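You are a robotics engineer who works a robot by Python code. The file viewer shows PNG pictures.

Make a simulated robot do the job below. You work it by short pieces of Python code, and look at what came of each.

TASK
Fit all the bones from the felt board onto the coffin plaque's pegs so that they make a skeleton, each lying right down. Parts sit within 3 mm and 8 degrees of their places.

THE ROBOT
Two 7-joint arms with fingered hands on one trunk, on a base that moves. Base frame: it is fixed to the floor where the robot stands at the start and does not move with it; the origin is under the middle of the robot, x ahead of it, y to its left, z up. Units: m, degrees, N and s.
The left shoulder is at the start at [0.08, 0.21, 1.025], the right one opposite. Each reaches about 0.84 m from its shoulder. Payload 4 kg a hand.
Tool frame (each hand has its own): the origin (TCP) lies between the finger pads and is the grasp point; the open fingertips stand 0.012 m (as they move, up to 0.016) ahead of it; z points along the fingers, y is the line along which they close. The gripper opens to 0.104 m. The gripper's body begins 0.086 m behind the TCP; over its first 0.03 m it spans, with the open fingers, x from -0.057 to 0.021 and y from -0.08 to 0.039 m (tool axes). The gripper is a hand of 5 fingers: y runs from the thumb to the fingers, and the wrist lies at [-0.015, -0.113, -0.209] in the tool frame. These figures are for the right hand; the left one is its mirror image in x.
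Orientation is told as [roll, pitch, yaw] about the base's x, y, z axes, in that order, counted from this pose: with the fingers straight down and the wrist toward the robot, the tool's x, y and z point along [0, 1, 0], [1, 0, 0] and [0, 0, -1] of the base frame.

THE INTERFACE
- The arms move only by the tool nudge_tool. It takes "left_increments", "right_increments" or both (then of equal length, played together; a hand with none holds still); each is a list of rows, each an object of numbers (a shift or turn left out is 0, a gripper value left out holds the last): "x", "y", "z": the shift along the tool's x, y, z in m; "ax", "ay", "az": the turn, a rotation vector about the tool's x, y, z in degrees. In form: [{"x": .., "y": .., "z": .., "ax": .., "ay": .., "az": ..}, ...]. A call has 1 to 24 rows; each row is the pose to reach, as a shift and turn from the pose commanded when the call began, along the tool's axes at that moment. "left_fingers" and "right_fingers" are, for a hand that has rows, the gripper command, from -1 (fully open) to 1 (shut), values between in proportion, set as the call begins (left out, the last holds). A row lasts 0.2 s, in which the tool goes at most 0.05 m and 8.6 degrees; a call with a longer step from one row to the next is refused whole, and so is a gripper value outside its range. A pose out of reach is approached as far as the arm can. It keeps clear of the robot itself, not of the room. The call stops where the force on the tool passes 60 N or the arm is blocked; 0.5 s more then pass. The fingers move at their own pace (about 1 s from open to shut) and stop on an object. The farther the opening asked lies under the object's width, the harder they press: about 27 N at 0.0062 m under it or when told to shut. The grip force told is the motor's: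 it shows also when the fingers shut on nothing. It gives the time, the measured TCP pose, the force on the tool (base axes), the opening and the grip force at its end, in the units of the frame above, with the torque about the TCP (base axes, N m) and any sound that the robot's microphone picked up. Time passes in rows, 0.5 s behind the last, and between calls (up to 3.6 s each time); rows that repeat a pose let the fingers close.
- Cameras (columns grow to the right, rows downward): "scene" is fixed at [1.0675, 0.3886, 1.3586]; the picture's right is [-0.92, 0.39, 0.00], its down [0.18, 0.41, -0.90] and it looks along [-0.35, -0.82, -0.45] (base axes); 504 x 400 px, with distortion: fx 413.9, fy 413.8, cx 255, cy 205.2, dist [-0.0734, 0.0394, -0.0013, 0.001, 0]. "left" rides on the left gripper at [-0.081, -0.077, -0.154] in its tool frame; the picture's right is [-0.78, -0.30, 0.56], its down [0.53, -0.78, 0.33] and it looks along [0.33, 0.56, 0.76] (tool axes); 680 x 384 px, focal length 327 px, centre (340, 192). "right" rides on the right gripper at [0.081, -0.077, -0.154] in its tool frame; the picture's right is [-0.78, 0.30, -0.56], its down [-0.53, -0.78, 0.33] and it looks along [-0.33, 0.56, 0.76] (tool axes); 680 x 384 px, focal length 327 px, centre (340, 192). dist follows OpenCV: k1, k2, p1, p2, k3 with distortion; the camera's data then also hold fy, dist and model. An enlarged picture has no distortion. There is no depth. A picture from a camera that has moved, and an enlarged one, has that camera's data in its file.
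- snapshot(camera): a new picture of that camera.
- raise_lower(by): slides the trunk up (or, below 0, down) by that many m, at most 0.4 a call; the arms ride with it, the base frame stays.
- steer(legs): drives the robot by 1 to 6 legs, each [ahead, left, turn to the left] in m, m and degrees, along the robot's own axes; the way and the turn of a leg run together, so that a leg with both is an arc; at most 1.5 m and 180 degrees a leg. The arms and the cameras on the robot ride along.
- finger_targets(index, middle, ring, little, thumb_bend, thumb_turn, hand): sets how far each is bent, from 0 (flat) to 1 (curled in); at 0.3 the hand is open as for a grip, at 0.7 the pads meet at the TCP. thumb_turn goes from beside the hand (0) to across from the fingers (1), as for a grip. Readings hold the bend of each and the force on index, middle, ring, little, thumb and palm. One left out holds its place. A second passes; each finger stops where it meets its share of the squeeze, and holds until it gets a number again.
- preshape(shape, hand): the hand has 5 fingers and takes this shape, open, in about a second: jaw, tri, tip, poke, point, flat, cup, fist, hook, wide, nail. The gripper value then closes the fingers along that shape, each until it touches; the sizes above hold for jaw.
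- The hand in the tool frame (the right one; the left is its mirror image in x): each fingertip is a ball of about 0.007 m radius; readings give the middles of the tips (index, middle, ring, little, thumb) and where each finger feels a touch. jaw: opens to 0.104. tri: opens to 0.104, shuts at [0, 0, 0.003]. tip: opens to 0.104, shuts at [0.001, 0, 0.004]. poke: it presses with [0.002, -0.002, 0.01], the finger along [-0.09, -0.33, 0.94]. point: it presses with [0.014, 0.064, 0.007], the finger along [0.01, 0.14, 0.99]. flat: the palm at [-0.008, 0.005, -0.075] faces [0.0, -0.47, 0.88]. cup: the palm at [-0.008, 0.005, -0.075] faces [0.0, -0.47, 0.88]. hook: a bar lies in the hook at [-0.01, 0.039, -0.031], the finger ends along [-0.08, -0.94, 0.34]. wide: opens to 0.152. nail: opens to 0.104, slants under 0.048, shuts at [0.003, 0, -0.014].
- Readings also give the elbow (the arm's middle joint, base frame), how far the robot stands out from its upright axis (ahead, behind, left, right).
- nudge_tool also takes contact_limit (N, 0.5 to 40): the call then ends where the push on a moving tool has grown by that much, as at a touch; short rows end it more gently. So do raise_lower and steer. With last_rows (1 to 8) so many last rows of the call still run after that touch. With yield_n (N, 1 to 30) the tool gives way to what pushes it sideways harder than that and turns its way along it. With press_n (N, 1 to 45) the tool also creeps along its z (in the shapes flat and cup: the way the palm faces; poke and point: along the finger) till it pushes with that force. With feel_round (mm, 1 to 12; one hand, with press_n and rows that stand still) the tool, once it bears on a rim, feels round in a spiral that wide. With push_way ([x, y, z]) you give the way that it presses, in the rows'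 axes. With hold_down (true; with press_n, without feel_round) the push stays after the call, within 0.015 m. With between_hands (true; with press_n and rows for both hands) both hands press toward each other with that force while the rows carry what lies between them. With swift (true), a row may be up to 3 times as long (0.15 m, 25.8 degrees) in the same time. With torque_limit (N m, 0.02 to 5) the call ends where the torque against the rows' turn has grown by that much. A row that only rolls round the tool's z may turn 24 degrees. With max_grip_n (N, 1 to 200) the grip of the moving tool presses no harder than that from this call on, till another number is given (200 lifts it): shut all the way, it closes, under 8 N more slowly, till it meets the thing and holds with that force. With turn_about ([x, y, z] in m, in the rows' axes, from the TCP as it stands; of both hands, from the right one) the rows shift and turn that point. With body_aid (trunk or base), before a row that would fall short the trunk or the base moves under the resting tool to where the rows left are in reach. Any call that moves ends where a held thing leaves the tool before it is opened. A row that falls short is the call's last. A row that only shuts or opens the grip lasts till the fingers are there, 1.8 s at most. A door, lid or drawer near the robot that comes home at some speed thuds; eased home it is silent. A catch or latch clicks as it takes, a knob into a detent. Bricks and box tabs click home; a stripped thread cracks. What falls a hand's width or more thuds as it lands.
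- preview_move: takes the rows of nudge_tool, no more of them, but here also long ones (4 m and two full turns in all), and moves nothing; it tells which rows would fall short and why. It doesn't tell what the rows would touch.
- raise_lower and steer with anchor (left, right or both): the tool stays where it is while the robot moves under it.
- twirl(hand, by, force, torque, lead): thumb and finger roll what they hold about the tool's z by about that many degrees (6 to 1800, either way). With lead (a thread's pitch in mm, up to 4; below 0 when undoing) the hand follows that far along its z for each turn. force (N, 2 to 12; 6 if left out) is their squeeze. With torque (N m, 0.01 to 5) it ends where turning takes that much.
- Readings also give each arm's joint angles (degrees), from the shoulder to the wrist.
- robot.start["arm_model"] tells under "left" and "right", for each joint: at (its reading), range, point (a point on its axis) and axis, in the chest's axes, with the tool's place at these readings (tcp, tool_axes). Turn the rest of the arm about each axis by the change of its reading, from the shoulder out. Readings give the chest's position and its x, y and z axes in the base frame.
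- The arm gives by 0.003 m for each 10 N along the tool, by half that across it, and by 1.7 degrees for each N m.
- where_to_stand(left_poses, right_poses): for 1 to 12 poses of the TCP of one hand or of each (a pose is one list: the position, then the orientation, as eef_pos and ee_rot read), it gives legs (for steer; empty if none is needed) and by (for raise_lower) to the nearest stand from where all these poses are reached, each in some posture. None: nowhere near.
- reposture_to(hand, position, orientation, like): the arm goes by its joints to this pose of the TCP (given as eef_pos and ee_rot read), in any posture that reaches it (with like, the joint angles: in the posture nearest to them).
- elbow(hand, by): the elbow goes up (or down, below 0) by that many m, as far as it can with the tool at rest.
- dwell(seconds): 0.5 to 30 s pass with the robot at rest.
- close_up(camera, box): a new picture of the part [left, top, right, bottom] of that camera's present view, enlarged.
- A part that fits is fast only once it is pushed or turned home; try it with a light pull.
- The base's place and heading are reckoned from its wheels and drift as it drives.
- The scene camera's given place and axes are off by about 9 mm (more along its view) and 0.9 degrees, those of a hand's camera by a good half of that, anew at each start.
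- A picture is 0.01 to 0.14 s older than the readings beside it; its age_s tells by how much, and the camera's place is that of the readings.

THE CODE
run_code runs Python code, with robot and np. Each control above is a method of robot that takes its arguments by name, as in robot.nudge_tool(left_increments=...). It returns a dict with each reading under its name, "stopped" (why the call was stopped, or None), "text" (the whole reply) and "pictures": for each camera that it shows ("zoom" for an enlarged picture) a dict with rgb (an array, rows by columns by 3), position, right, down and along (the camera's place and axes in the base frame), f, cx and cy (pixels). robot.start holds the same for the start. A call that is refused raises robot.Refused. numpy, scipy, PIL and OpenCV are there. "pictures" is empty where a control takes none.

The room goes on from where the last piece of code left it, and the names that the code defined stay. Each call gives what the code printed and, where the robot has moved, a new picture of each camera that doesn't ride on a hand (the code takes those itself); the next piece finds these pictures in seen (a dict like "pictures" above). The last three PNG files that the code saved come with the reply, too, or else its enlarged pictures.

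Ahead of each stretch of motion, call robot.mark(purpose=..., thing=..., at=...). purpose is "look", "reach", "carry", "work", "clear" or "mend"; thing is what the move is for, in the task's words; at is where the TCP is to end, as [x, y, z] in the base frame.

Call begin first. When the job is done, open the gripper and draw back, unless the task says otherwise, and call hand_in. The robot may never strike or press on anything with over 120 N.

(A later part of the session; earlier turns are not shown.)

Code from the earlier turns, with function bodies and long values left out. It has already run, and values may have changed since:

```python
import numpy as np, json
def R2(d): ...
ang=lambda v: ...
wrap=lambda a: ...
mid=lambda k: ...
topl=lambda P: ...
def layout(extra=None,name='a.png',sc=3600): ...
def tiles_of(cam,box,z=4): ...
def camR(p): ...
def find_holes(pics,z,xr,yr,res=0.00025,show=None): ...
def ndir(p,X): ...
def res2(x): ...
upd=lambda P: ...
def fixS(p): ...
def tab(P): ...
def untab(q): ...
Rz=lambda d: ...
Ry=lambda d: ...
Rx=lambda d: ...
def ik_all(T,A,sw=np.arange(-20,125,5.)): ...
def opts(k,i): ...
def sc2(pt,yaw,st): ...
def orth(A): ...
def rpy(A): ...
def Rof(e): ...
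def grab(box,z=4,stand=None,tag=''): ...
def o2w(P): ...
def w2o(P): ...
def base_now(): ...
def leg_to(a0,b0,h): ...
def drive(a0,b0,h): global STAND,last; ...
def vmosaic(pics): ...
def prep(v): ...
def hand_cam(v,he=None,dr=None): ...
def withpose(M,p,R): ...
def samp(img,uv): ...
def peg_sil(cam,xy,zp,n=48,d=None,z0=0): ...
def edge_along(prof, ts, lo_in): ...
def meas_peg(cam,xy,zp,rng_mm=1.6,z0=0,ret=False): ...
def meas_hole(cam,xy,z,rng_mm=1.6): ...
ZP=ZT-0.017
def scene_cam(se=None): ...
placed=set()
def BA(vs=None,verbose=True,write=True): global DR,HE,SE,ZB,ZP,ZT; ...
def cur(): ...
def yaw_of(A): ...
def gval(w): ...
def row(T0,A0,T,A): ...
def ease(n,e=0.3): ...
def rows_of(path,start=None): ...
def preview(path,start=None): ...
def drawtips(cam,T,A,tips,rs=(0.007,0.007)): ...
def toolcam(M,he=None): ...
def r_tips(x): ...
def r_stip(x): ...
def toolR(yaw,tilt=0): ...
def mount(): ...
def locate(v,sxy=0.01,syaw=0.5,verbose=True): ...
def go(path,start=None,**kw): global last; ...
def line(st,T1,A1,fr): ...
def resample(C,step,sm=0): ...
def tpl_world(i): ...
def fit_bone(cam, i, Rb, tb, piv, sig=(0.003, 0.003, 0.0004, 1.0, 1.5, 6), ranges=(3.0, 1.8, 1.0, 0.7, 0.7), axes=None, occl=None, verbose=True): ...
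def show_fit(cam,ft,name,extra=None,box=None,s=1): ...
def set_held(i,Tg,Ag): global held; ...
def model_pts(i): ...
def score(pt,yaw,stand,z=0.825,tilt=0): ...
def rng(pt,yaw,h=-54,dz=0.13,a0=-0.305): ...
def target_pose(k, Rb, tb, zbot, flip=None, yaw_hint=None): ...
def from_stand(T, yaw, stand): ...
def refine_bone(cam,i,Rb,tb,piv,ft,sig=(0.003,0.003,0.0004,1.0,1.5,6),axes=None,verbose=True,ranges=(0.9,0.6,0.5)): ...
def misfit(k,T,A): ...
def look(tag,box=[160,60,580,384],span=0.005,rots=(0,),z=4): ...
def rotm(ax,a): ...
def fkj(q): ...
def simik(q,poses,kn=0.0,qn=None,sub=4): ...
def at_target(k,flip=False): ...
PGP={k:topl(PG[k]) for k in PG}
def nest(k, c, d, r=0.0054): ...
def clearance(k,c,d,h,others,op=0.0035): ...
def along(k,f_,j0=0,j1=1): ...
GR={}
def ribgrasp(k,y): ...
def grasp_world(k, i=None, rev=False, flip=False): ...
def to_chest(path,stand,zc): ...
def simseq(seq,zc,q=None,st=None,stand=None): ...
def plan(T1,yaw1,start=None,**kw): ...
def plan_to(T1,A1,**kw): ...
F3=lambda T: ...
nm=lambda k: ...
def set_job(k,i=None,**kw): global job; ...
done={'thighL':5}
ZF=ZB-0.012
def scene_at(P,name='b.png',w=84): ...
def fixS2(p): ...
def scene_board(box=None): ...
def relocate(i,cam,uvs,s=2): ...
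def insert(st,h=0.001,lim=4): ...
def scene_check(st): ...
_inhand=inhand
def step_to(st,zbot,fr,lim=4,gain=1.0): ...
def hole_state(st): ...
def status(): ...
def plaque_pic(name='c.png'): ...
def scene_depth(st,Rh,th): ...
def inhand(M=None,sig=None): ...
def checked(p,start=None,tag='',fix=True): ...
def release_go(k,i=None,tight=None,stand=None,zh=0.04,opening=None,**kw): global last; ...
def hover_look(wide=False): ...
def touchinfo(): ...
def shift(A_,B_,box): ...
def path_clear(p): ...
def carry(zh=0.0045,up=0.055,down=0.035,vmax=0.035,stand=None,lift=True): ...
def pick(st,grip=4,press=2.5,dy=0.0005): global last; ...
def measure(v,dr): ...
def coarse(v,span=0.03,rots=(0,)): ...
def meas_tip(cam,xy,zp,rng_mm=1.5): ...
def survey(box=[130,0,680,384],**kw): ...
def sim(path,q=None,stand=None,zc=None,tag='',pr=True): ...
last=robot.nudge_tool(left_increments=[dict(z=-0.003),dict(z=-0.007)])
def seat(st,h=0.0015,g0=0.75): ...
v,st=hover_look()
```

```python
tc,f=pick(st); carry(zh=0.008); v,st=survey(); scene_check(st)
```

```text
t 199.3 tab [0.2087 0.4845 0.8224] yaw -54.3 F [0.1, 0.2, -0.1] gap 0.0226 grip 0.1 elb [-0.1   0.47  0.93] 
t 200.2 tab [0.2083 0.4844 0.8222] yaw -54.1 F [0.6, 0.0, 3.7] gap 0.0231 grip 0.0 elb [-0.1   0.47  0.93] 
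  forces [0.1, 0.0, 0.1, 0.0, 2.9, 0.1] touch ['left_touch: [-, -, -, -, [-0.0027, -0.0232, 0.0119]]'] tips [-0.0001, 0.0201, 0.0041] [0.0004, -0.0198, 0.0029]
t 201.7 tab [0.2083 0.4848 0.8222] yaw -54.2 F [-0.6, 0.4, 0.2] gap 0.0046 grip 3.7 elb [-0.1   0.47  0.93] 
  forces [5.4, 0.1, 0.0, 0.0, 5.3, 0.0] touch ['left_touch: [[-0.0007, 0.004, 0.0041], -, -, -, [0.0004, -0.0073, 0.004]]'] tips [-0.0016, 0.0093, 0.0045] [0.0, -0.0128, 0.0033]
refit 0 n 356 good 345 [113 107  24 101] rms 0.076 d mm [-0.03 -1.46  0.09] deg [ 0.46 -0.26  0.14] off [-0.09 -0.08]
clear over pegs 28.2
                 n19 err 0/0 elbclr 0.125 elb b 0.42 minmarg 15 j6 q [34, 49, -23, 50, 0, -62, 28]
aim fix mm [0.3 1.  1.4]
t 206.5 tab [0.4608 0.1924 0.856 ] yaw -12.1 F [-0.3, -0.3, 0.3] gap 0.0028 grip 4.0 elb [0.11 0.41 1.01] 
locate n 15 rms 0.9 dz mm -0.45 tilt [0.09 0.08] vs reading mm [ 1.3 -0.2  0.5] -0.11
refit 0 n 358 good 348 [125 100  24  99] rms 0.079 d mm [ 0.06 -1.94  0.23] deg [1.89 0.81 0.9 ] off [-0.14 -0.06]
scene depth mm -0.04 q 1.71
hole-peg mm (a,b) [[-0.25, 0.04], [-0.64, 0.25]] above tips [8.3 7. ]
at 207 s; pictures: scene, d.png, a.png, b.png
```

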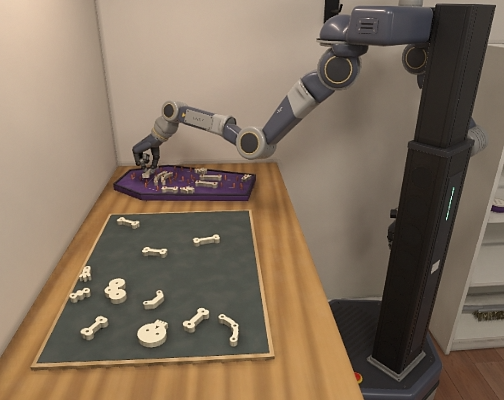

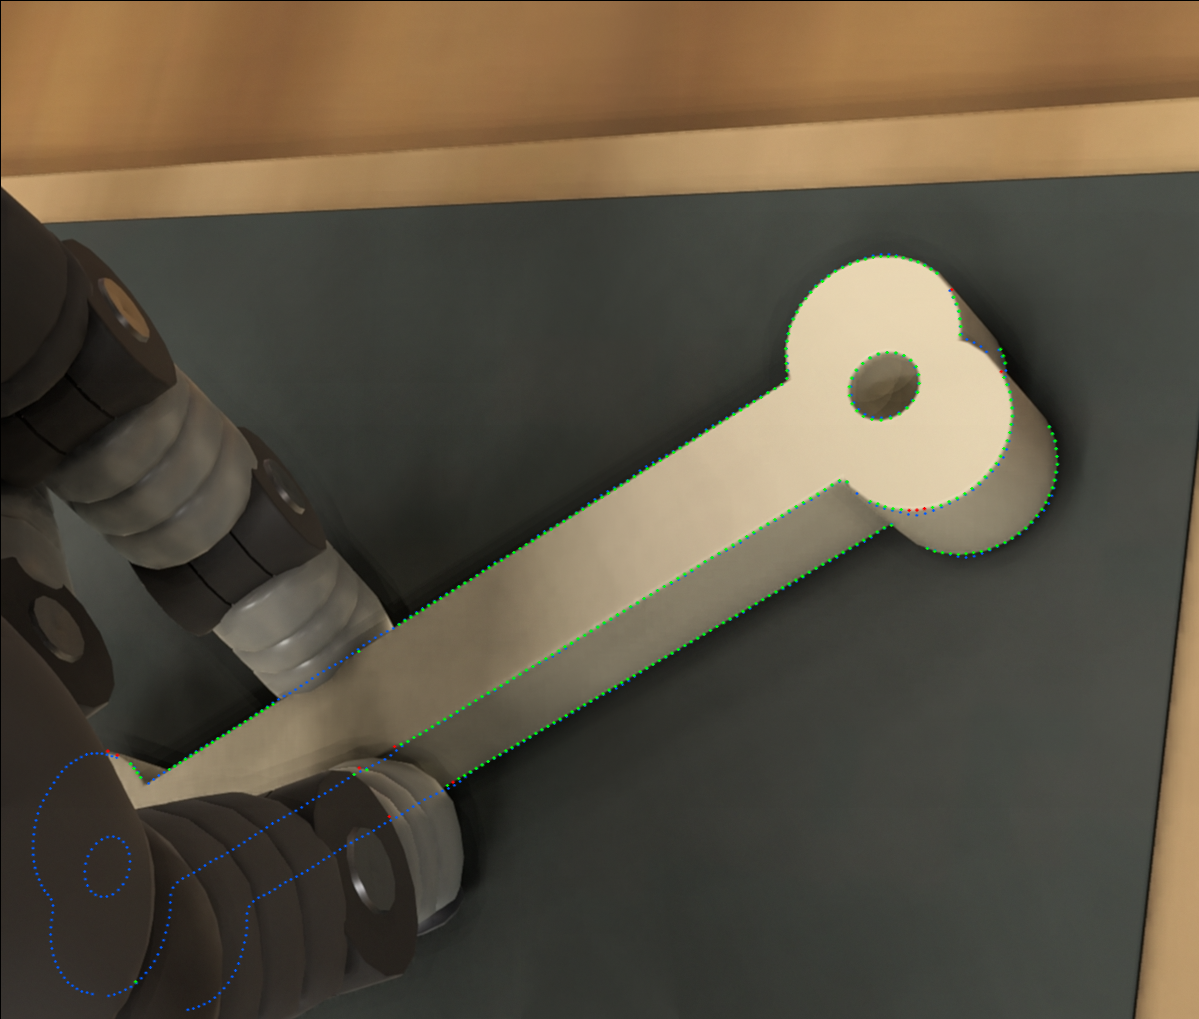

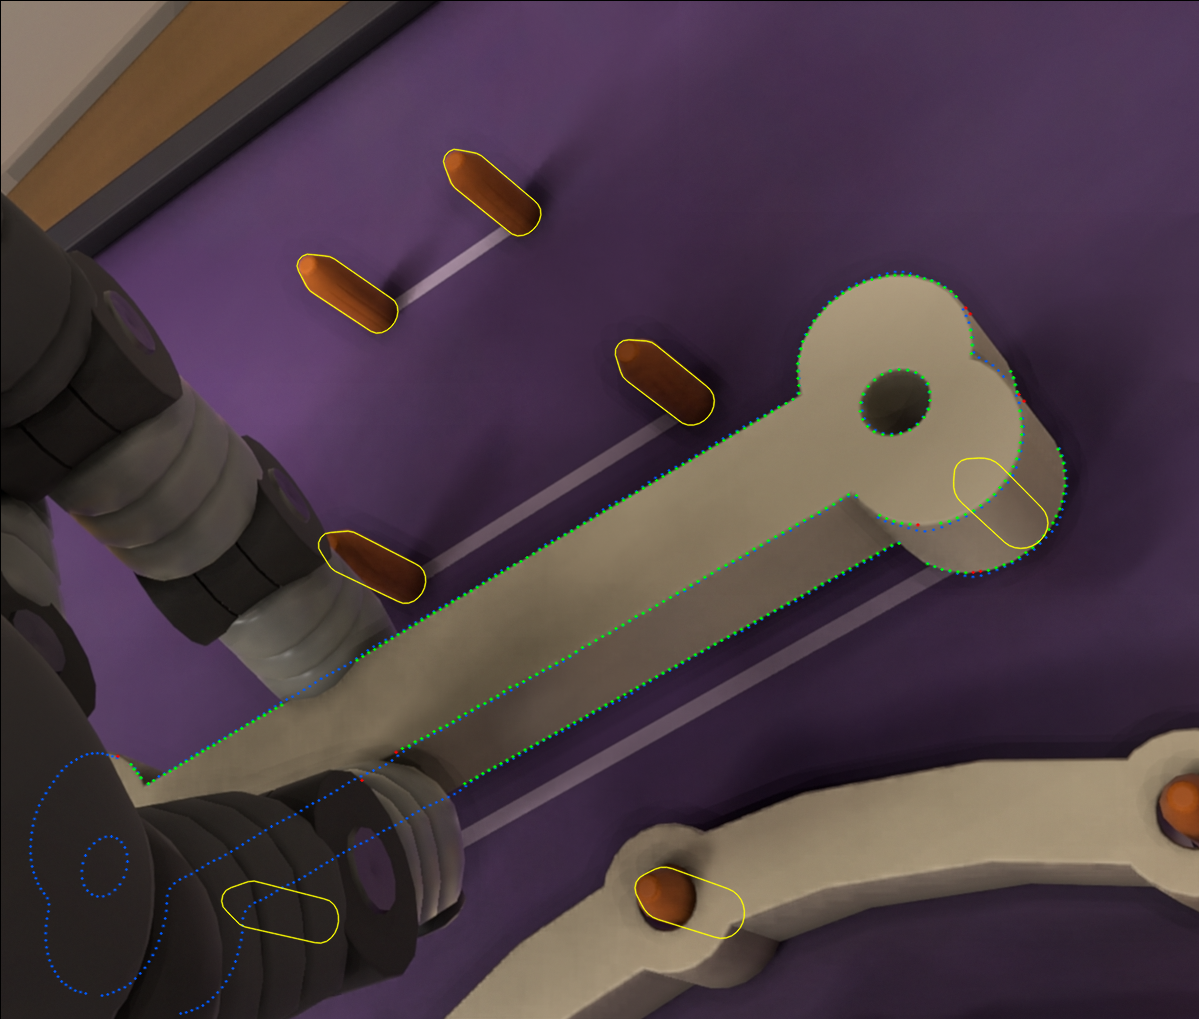

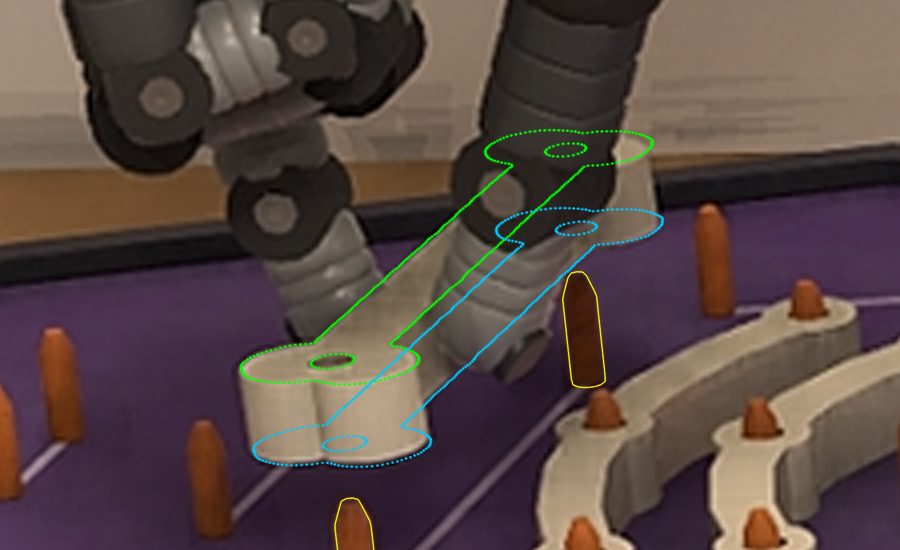

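```python
print([(h,clearance('collar',*GR['collar'],h/1000,['rib1'],op=0.0025)) for h in(8,10,11)])
v,st=seat(st,h=0.0102); touchinfo(); scene_check(st)
```

```text
[(8, (np.float64(-1.3), 'bone rib1')), (10, (np.float64(0.4), 'bone rib1')), (11, (np.float64(1.3), 'bone rib1'))]
t 207.6 tab [0.4622 0.1934 0.8483] yaw -12.1 F [0.1, 0.0, 0.3] gap 0.0029 grip 4.1 elb [0.11 0.41 1.01] 
locate n 12 rms 1.07 dz mm 0.37 tilt [0.12 0.11] vs reading mm [ 1.  -1.6  0.5] -0.1
refit 0 n 349 good 340 [127  99  24  90] rms 0.081 d mm [-0.64 -2.29  0.24] deg [ 1.36 -0.08  1.68] off [-0.14 -0.07]
scene depth mm 0.24 q 1.87
hole-peg mm (a,b) [[1.48, -1.46], [-0.11, -0.97]] above tips [-0.2  0.9]
err mm [ 1.54 -0.61 -0.18] deg [0.6  0.12 0.27]
t 208.4 tab [0.4607 0.1939 0.8487] yaw -11.3 F [0.4, -0.1, 0.4] gap 0.0029 grip 4.3 elb [0.11 0.41 1.01] 
locate n 14 rms 0.92 dz mm 0.47 tilt [0.09 0.08] vs reading mm [ 1.3 -0.9  0.1] -0.03
refit 0 n 351 good 342 [126 101  24  91] rms 0.081 d mm [-0.64 -2.3   0.24] deg [ 1.36 -0.08  1.67] off [-0.14 -0.07]
scene depth mm 0.41 q 1.77
refit 0 n 353 good 343 [126 101  24  92] rms 0.081 d mm [-0.79 -2.4   0.02] deg [1.43 0.12 1.56] off [-0.11 -0.07]
hole-peg mm (a,b) [[-0.13, 0.19], [-0.16, 0.31]] above tips [-0.1 -0.8]
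err mm [-0.37  0.11  0.03] deg [-0.14  0.27  0.18]
t 209.4 tab [0.4597 0.193  0.8428] yaw -10.7 F [0.5, -0.2, 0.4] gap 0.0029 grip 4.2 elb [0.1  0.41 1.  ] 
locate n 13 rms 0.94 dz mm 0.24 tilt [0.08 0.06] vs reading mm [2.8 0.1 0.5] -0.16
refit 0 n 351 good 340 [128  99  24  89] rms 0.078 d mm [-0.99 -2.39 -0.03] deg [ 1.06 -1.48  2.07] off [-0.11 -0.07]
scene depth mm 0.02 q 1.76
hole-peg mm (a,b) [[-0.07, 0.07], [-0.29, 0.26]] above tips [-6.6 -4. ]
err mm [-0.13  0.64  0.99] deg [-0.07 -0.05 -0.4 ]
  forces [5.9, 0.0, 0.0, 0.0, 5.3, 0.1] touch ['left_touch: [[-0.0022, 0.0032, 0.0042], -, -, -, [-0.0005, -0.0071, 0.0036]]'] tips [-0.003, 0.0084, 0.0055] [-0.001, -0.0125, 0.0026]
at 209 s; pictures: scene, a.png, b.png
```

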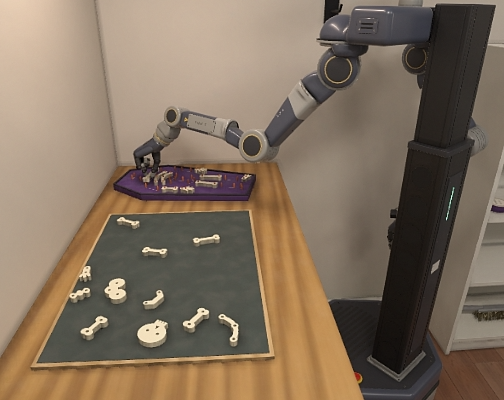

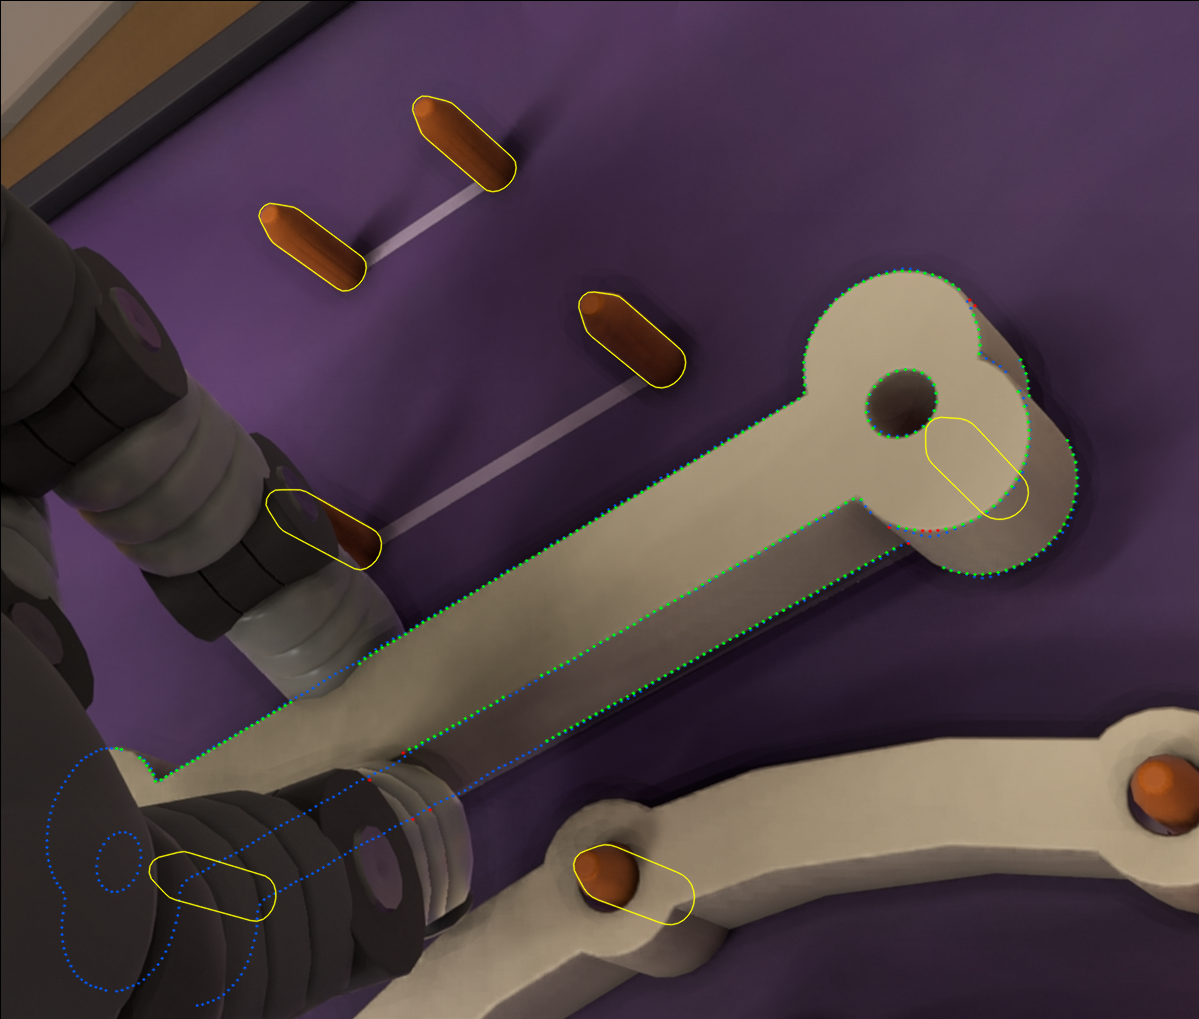

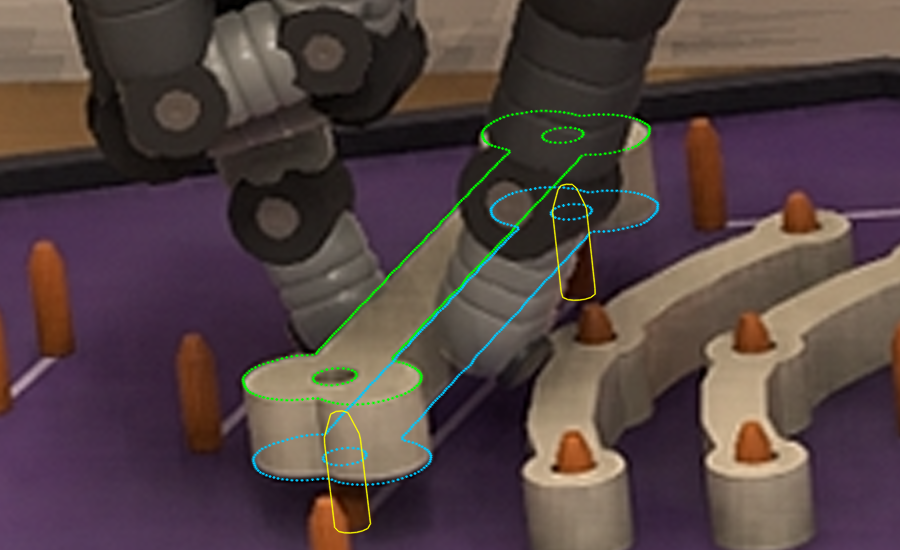

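```python
DZ=-0.07
placed.add('collar'); done['collar']=0; pj=job; T0,A0_=cur()
robot.mark(purpose='clear',thing='collar bone',at=F3(T0+[0,0,0.012]))
go([(T0,A0_),(T0,A0_),(T0+[0,0,0.005],A0_),(T0+[0,0,0.013],A0_)],left_fingers=gval(pj['w']+0.005))
set_job('skull'); job['box']=[260,150,450,340]
robot.mark(purpose='reach',thing='skull',at=F3(np.r_[job['pk'],ZF+0.012]))
p=checked(plan(np.r_[job['pk'],ZF+0.042-DZ],job['py'],up=0.04))
go(p,left_fingers=gval(job['w']+0.014)); cp=plaque_pic()
if not last['stopped']:
    last=robot.raise_lower(by=DZ); status(); v,st=hover_look()
```

```text
t 211.5 tab [0.4613 0.1937 0.8547] yaw -10.6 F [0.2, -0.6, -0.5] gap 0.016 grip 0.1 elb [0.11 0.42 1.01] 
job skull 14 pick [0.349 0.933] 61 place [0.518 0.163] -13 w 58.2
                 n21 err 0/0 elbclr 0.143 elb b 0.42 minmarg 11 j1 q [96, 53, 3, 52, -13, -69, 16]
aim fix mm [-4.3 -1.3 -0.4]
t 216.7 tab [0.3487 0.9336 0.9238] yaw 60.6 F [0.4, -0.2, 0.7] gap 0.0743 grip 0.0 elb [0.08 0.63 1.03] 
t 218.1 tab [0.3478 0.9322 0.8528] yaw 60.6 F [0.4, 0.0, -0.4] gap 0.0743 grip 0.0 elb [0.08 0.63 0.96] 
refit 14 n 400 good 384 [146 108  48  82] rms 0.084 d mm [-0.43 -0.13 -0.08] deg [-0.03 -0.01  0.08] off [-0.19 -0.1 ]
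to go (tool mm) [-0.7 -0.7 31.3]
at 218 s; pictures: scene, c.png, d.png
```

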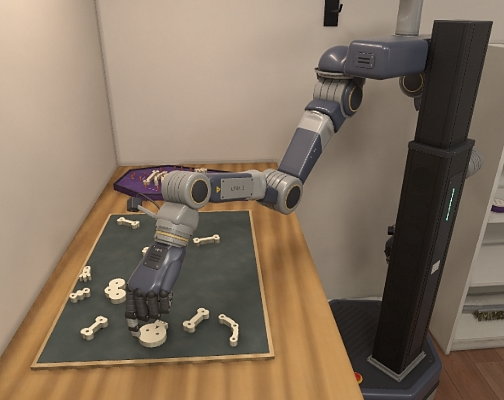

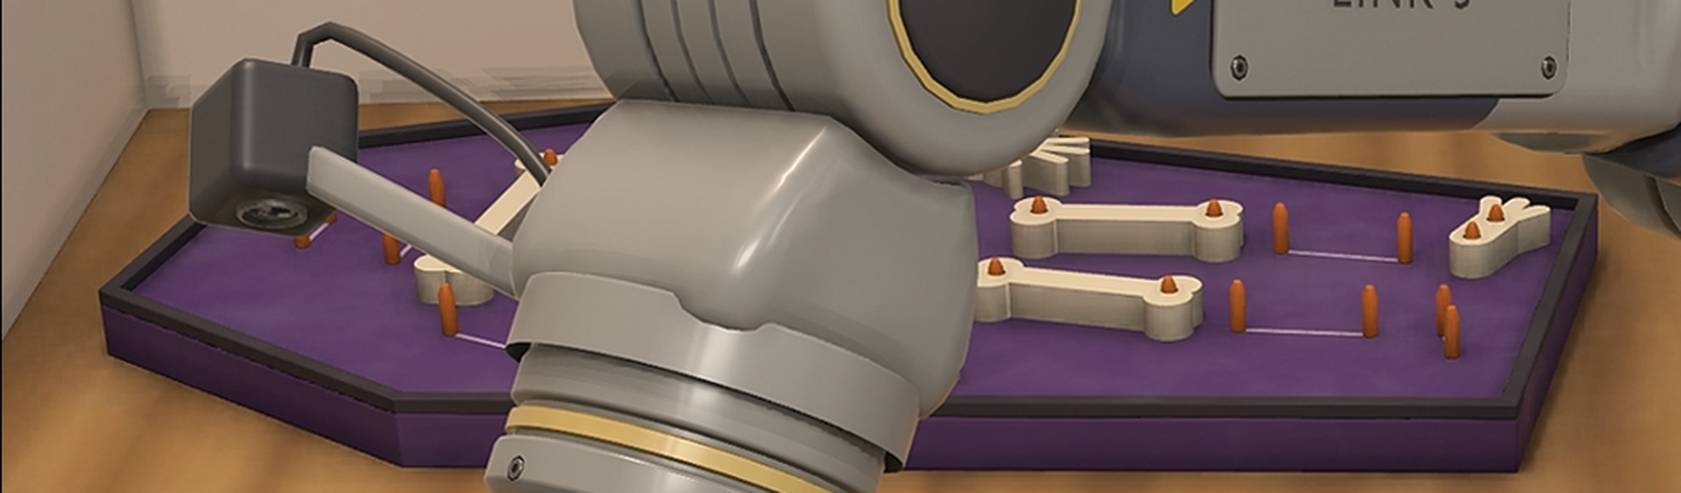

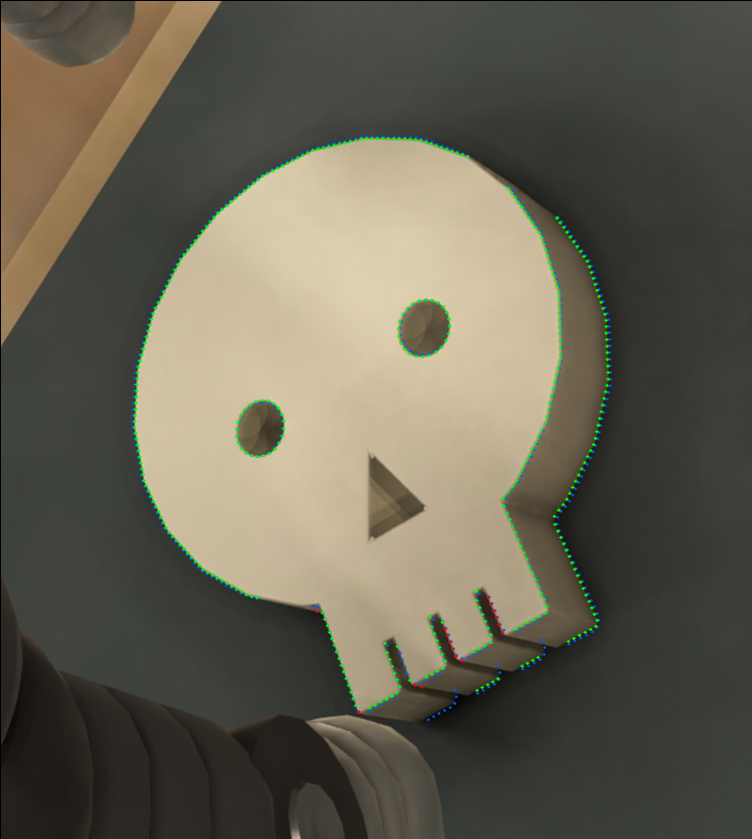

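```python
tc,f=pick(st,grip=5,dy=0)
robot.mark(purpose='carry',thing='skull to its pegs',at=F3(np.r_[job['pl'],ZP+0.014]))
last=robot.nudge_tool(left_increments=[dict(z=-0.003),dict(z=-0.007)]); status(); touchinfo()
tc,f=_inhand(None,(0.003,0.003,0.002,4,4,6)); show_fit(tc,f,'a.png'); z=scene_at(cur()[0])
```

```text
t 219.4 tab [0.3492 0.9322 0.8217] yaw 61.5 F [0.7, 1.1, -0.1] gap 0.0743 grip 0.1 elb [0.08 0.63 0.95] 
t 220.2 tab [0.3493 0.9333 0.8213] yaw 61.5 F [0.9, 0.5, 2.4] gap 0.0743 grip 0.1 elb [0.08 0.63 0.95] 
  forces [0.0, 0.1, 0.0, 0.0, 1.4, 0.1] touch ['left_touch: [-, -, -, -, [-0.0045, -0.0495, 0.011]]'] tips [0.0016, 0.0423, 0.0035] [0.0, -0.0445, 0.0028]
t 222.1 tab [0.3481 0.9319 0.8213] yaw 61.5 F [-0.1, -0.6, 3.3] gap 0.0542 grip 5.1 elb [0.07 0.63 0.95] 
  forces [3.5, 0.0, 0.1, 0.1, 6.2, 0.0] touch ['left_touch: [[0.0003, 0.0269, 0.0047], -, -, -, [-0.0011, -0.0354, 0.0066]]'] tips [-0.0006, 0.0319, 0.0042] [0.0005, -0.0366, 0.0032]
refit 14 n 352 good 349 [132  95  48  74] rms 0.083 d mm [ 0.35 -1.95 -0.11] deg [-0.85  0.11  0.71] off [ 0.01 -0.13]
t 223.0 tab [0.348  0.9325 0.8271] yaw 61.7 F [0.0, 0.4, -0.1] gap 0.0546 grip 5.3 elb [0.08 0.63 0.95] 
  forces [4.8, 0.0, 0.0, 0.0, 4.9, 0.1] touch ['left_touch: [[-0.0004, 0.028, 0.0044], -, -, -, [-0.0005, -0.0314, 0.0028]]'] tips [-0.0002, 0.0327, 0.0037] [0.0005, -0.0366, 0.0032]
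refit 14 n 354 good 351 [134  94  48  75] rms 0.081 d mm [-0.14 -1.48 -0.2 ] deg [-1.37 -0.06  0.42] off [ 0.02 -0.14]
at 223 s; pictures: scene, d.png, a.png, b.png
```

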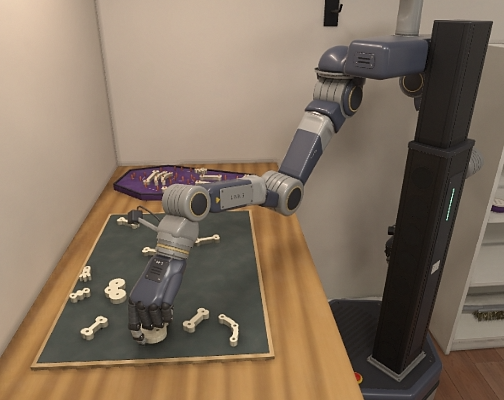

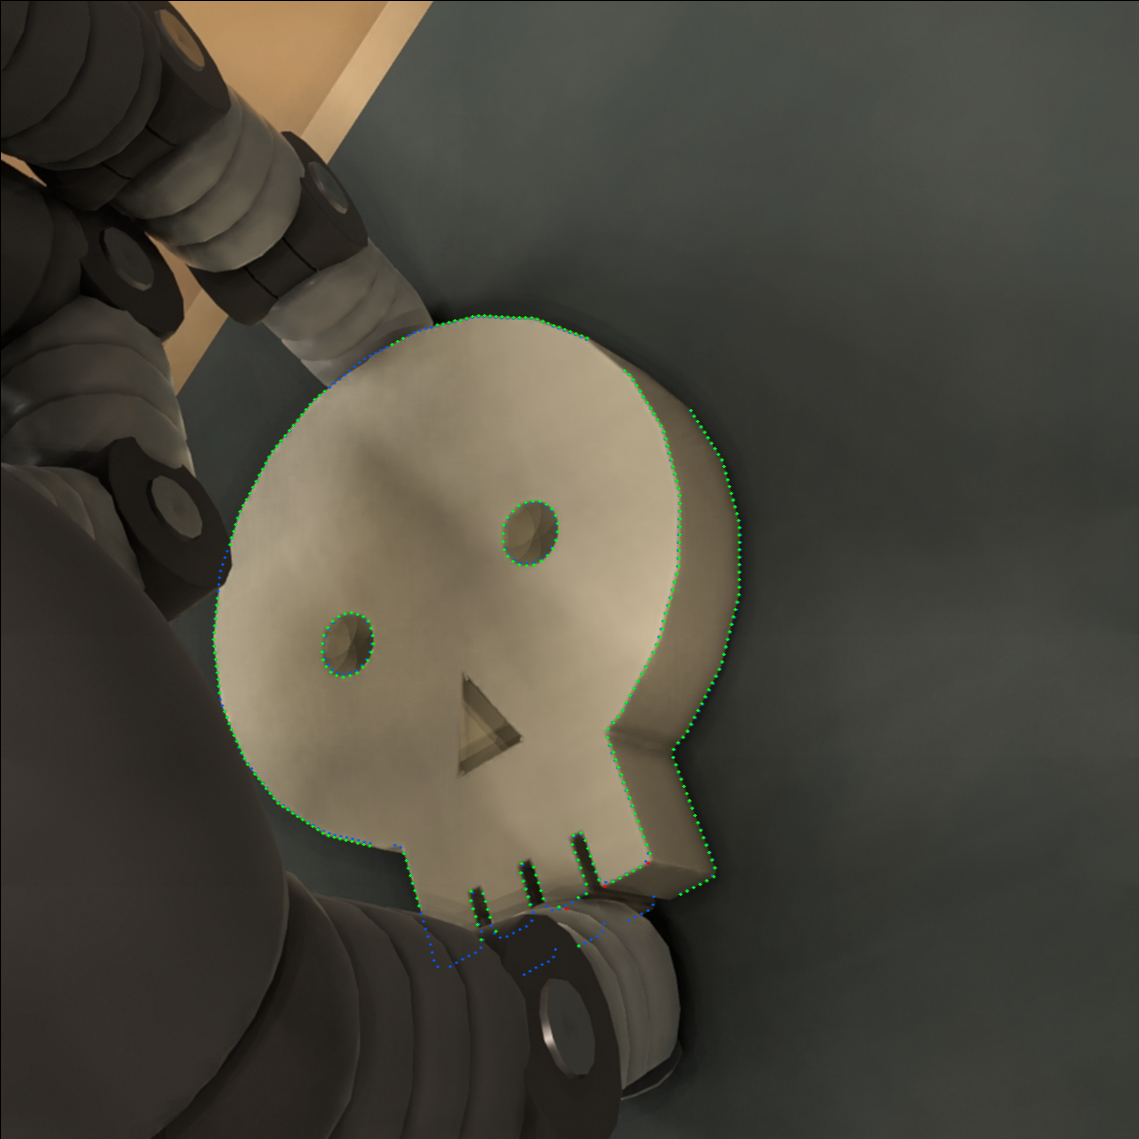

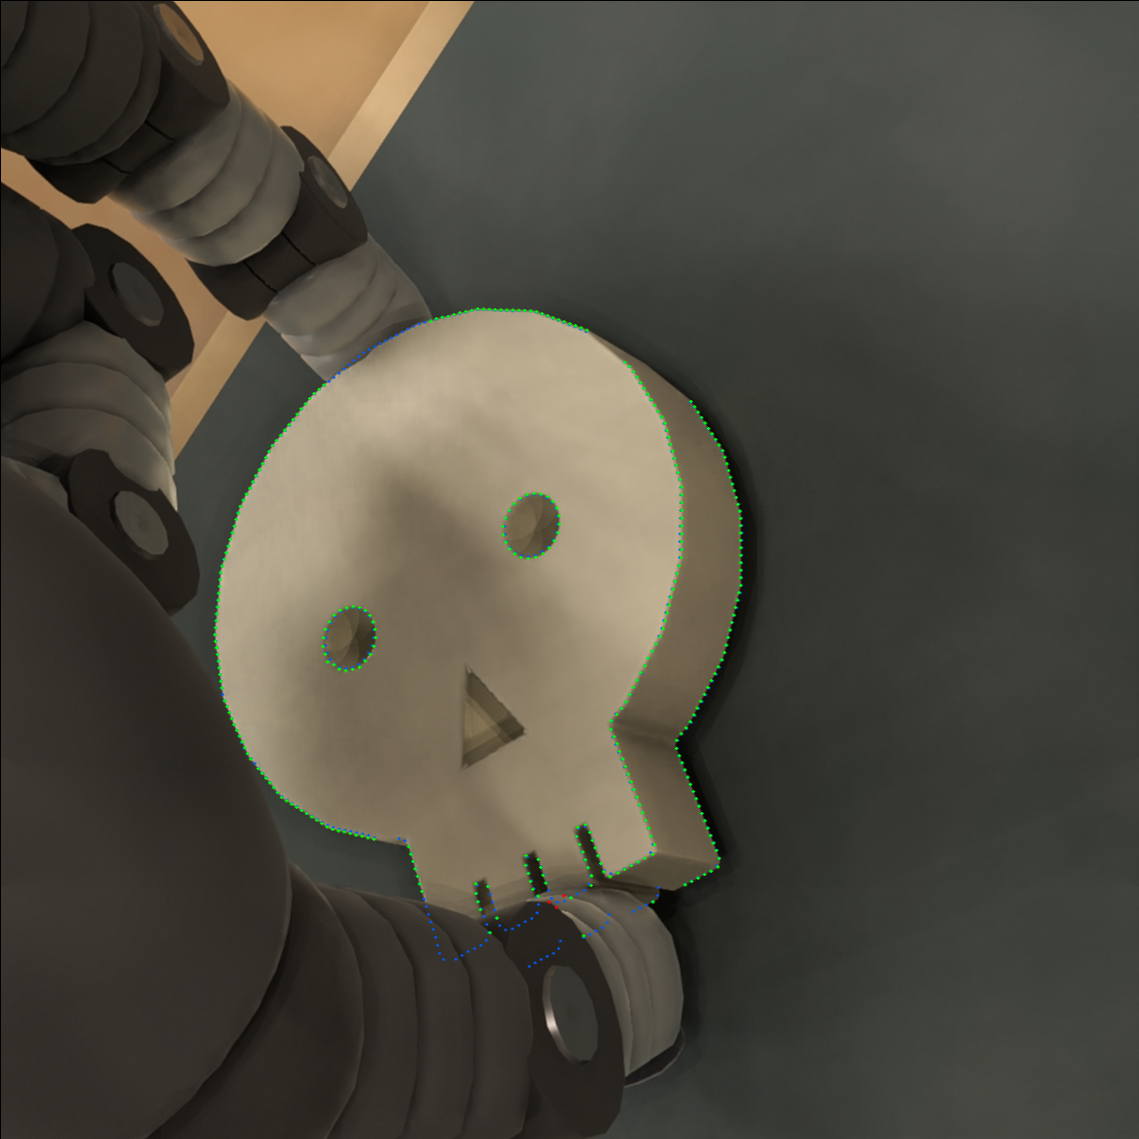

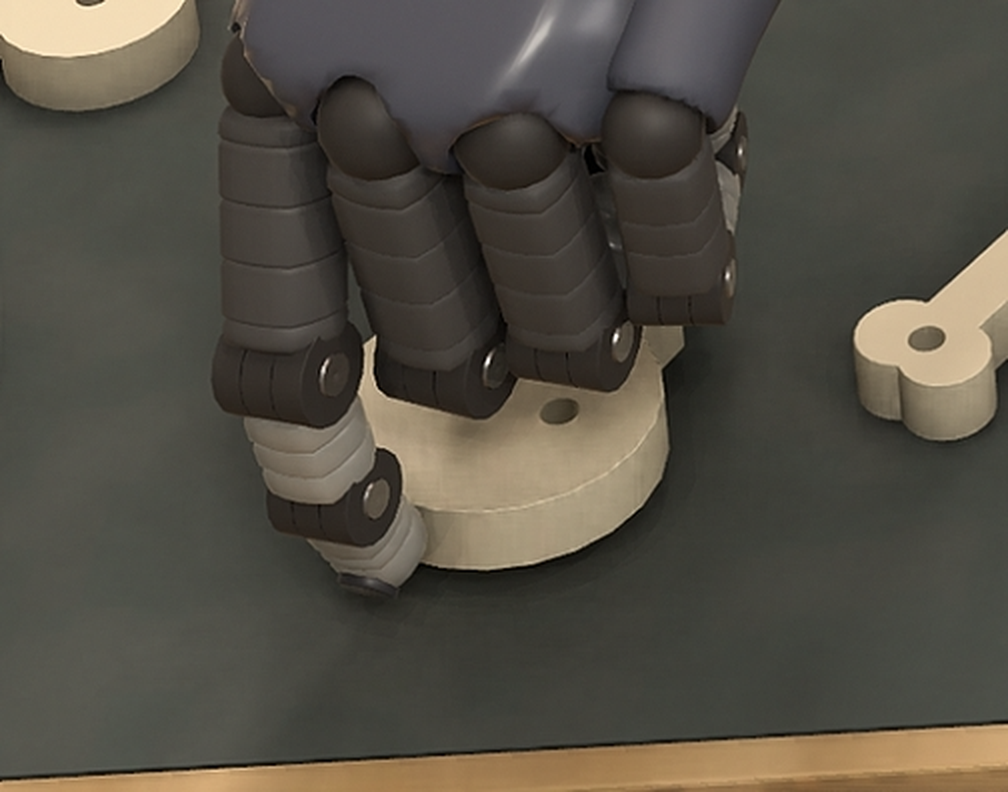

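```python
carry(zh=0.006,lift=False,up=0.05); v,st=survey(); scene_check(st)
```

```text
clear over pegs 26.3
                 n29 err 0/0 elbclr 0.099 elb b 0.37 minmarg 11 j1 q [28, 70, -18, 23, 2, -58, 24]
aim fix mm [-2.1 -0.5  1.3]
t 230.3 tab [0.5215 0.1637 0.8544] yaw -12.2 F [0.0, 0.4, 0.1] gap 0.0547 grip 4.8 elb [0.16 0.37 1.03] 
locate n 3 rms 0.29 dz mm 0.21 tilt [ 0. -0.] vs reading mm [ 0.3 -0.5 -0.8] -0.02
refit 14 n 358 good 353 [145  91  48  69] rms 0.076 d mm [-0.24 -1.32 -0.19] deg [-1.53 -0.32  0.54] off [ 0.02 -0.12]
scene depth mm -0.51 q 3.13
refit 14 n 358 good 352 [144  91  48  69] rms 0.074 d mm [-0.11 -1.16  0.05] deg [-1.49 -0.39  0.51] off [-0.02 -0.11]
hole-peg mm (a,b) [[1.92, -0.19], [1.95, -0.24]] above tips [5.7 5.8]
at 230 s; pictures: scene, a.png, b.png
```

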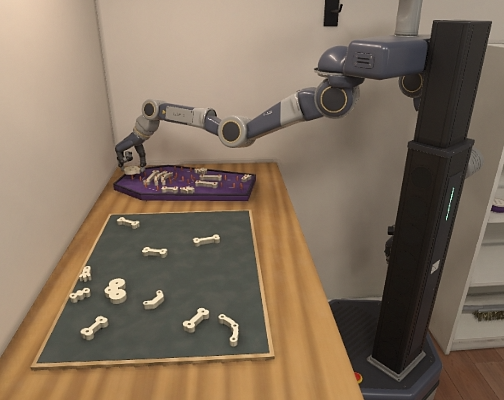

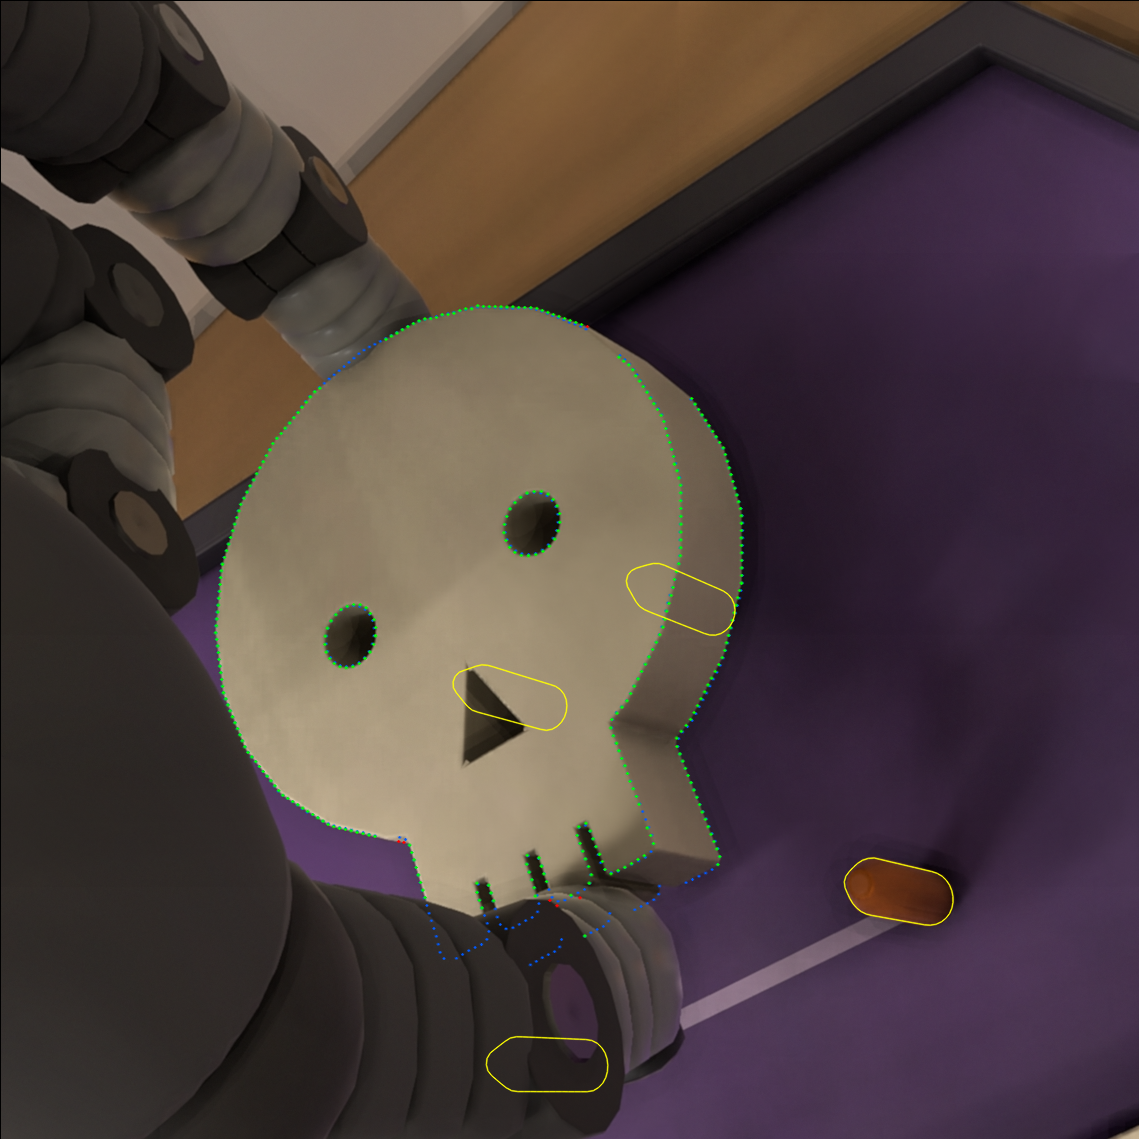

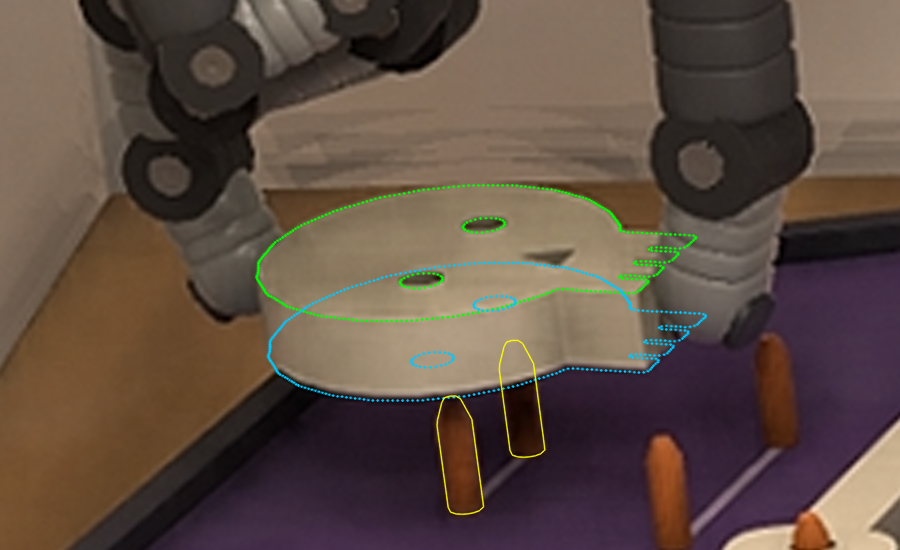

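```python
v,st=seat(st,h=0.005); touchinfo(); scene_check(st)
```

```text
t 231.4 tab [0.5188 0.1639 0.8489] yaw -12.2 F [0.0, 0.5, -0.6] gap 0.0547 grip 5.6 elb [0.16 0.37 1.03] 
locate n 3 rms 0.34 dz mm -0.29 tilt [-0.  0.] vs reading mm [ 0.4 -0.1  0.1] 0.01
refit 14 n 362 good 355 [144  93  48  70] rms 0.074 d mm [-0.13 -1.16  0.03] deg [-1.53 -0.43  0.53] off [-0.02 -0.12]
scene depth mm 0.05 q 3.55
hole-peg mm (a,b) [[-0.82, 0.59], [-0.79, 0.55]] above tips [1.2 1.2]
err mm [-0.79  0.56  0.88] deg [ 0.12  0.14 -0.13]
t 232.8 tab [0.5192 0.1631 0.833 ] yaw -12.2 F [0.3, -0.1, 0.1] gap 0.0547 grip 5.6 elb [0.16 0.36 1.02] 
locate n 3 rms 0.33 dz mm 0.27 tilt [ 0. -0.] vs reading mm [ 1.  -0.3  1.7] -0.01
refit 14 n 357 good 350 [147  89  48  66] rms 0.07 d mm [-0.09 -1.18  0.06] deg [-1.52 -0.04  0.58] off [-0.01 -0.12]
scene depth mm -0.22 q 3.38
hole-peg mm (a,b) [[0.23, -0.14], [0.23, -0.19]] above tips [-13.1 -13.3]
err mm [ 0.24 -0.25 -1.16] deg [ 0.04 -0.02 -0.08]
  forces [4.6, 0.0, 0.0, 0.0, 4.6, 0.0] touch ['left_touch: [[-0.0013, 0.0282, 0.0033], -, -, -, [-0.0001, -0.0306, 0.0032]]'] tips [-0.0002, 0.0327, 0.0037] [0.0005, -0.0366, 0.0032]
at 233 s; pictures: scene, a.png, b.png
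```

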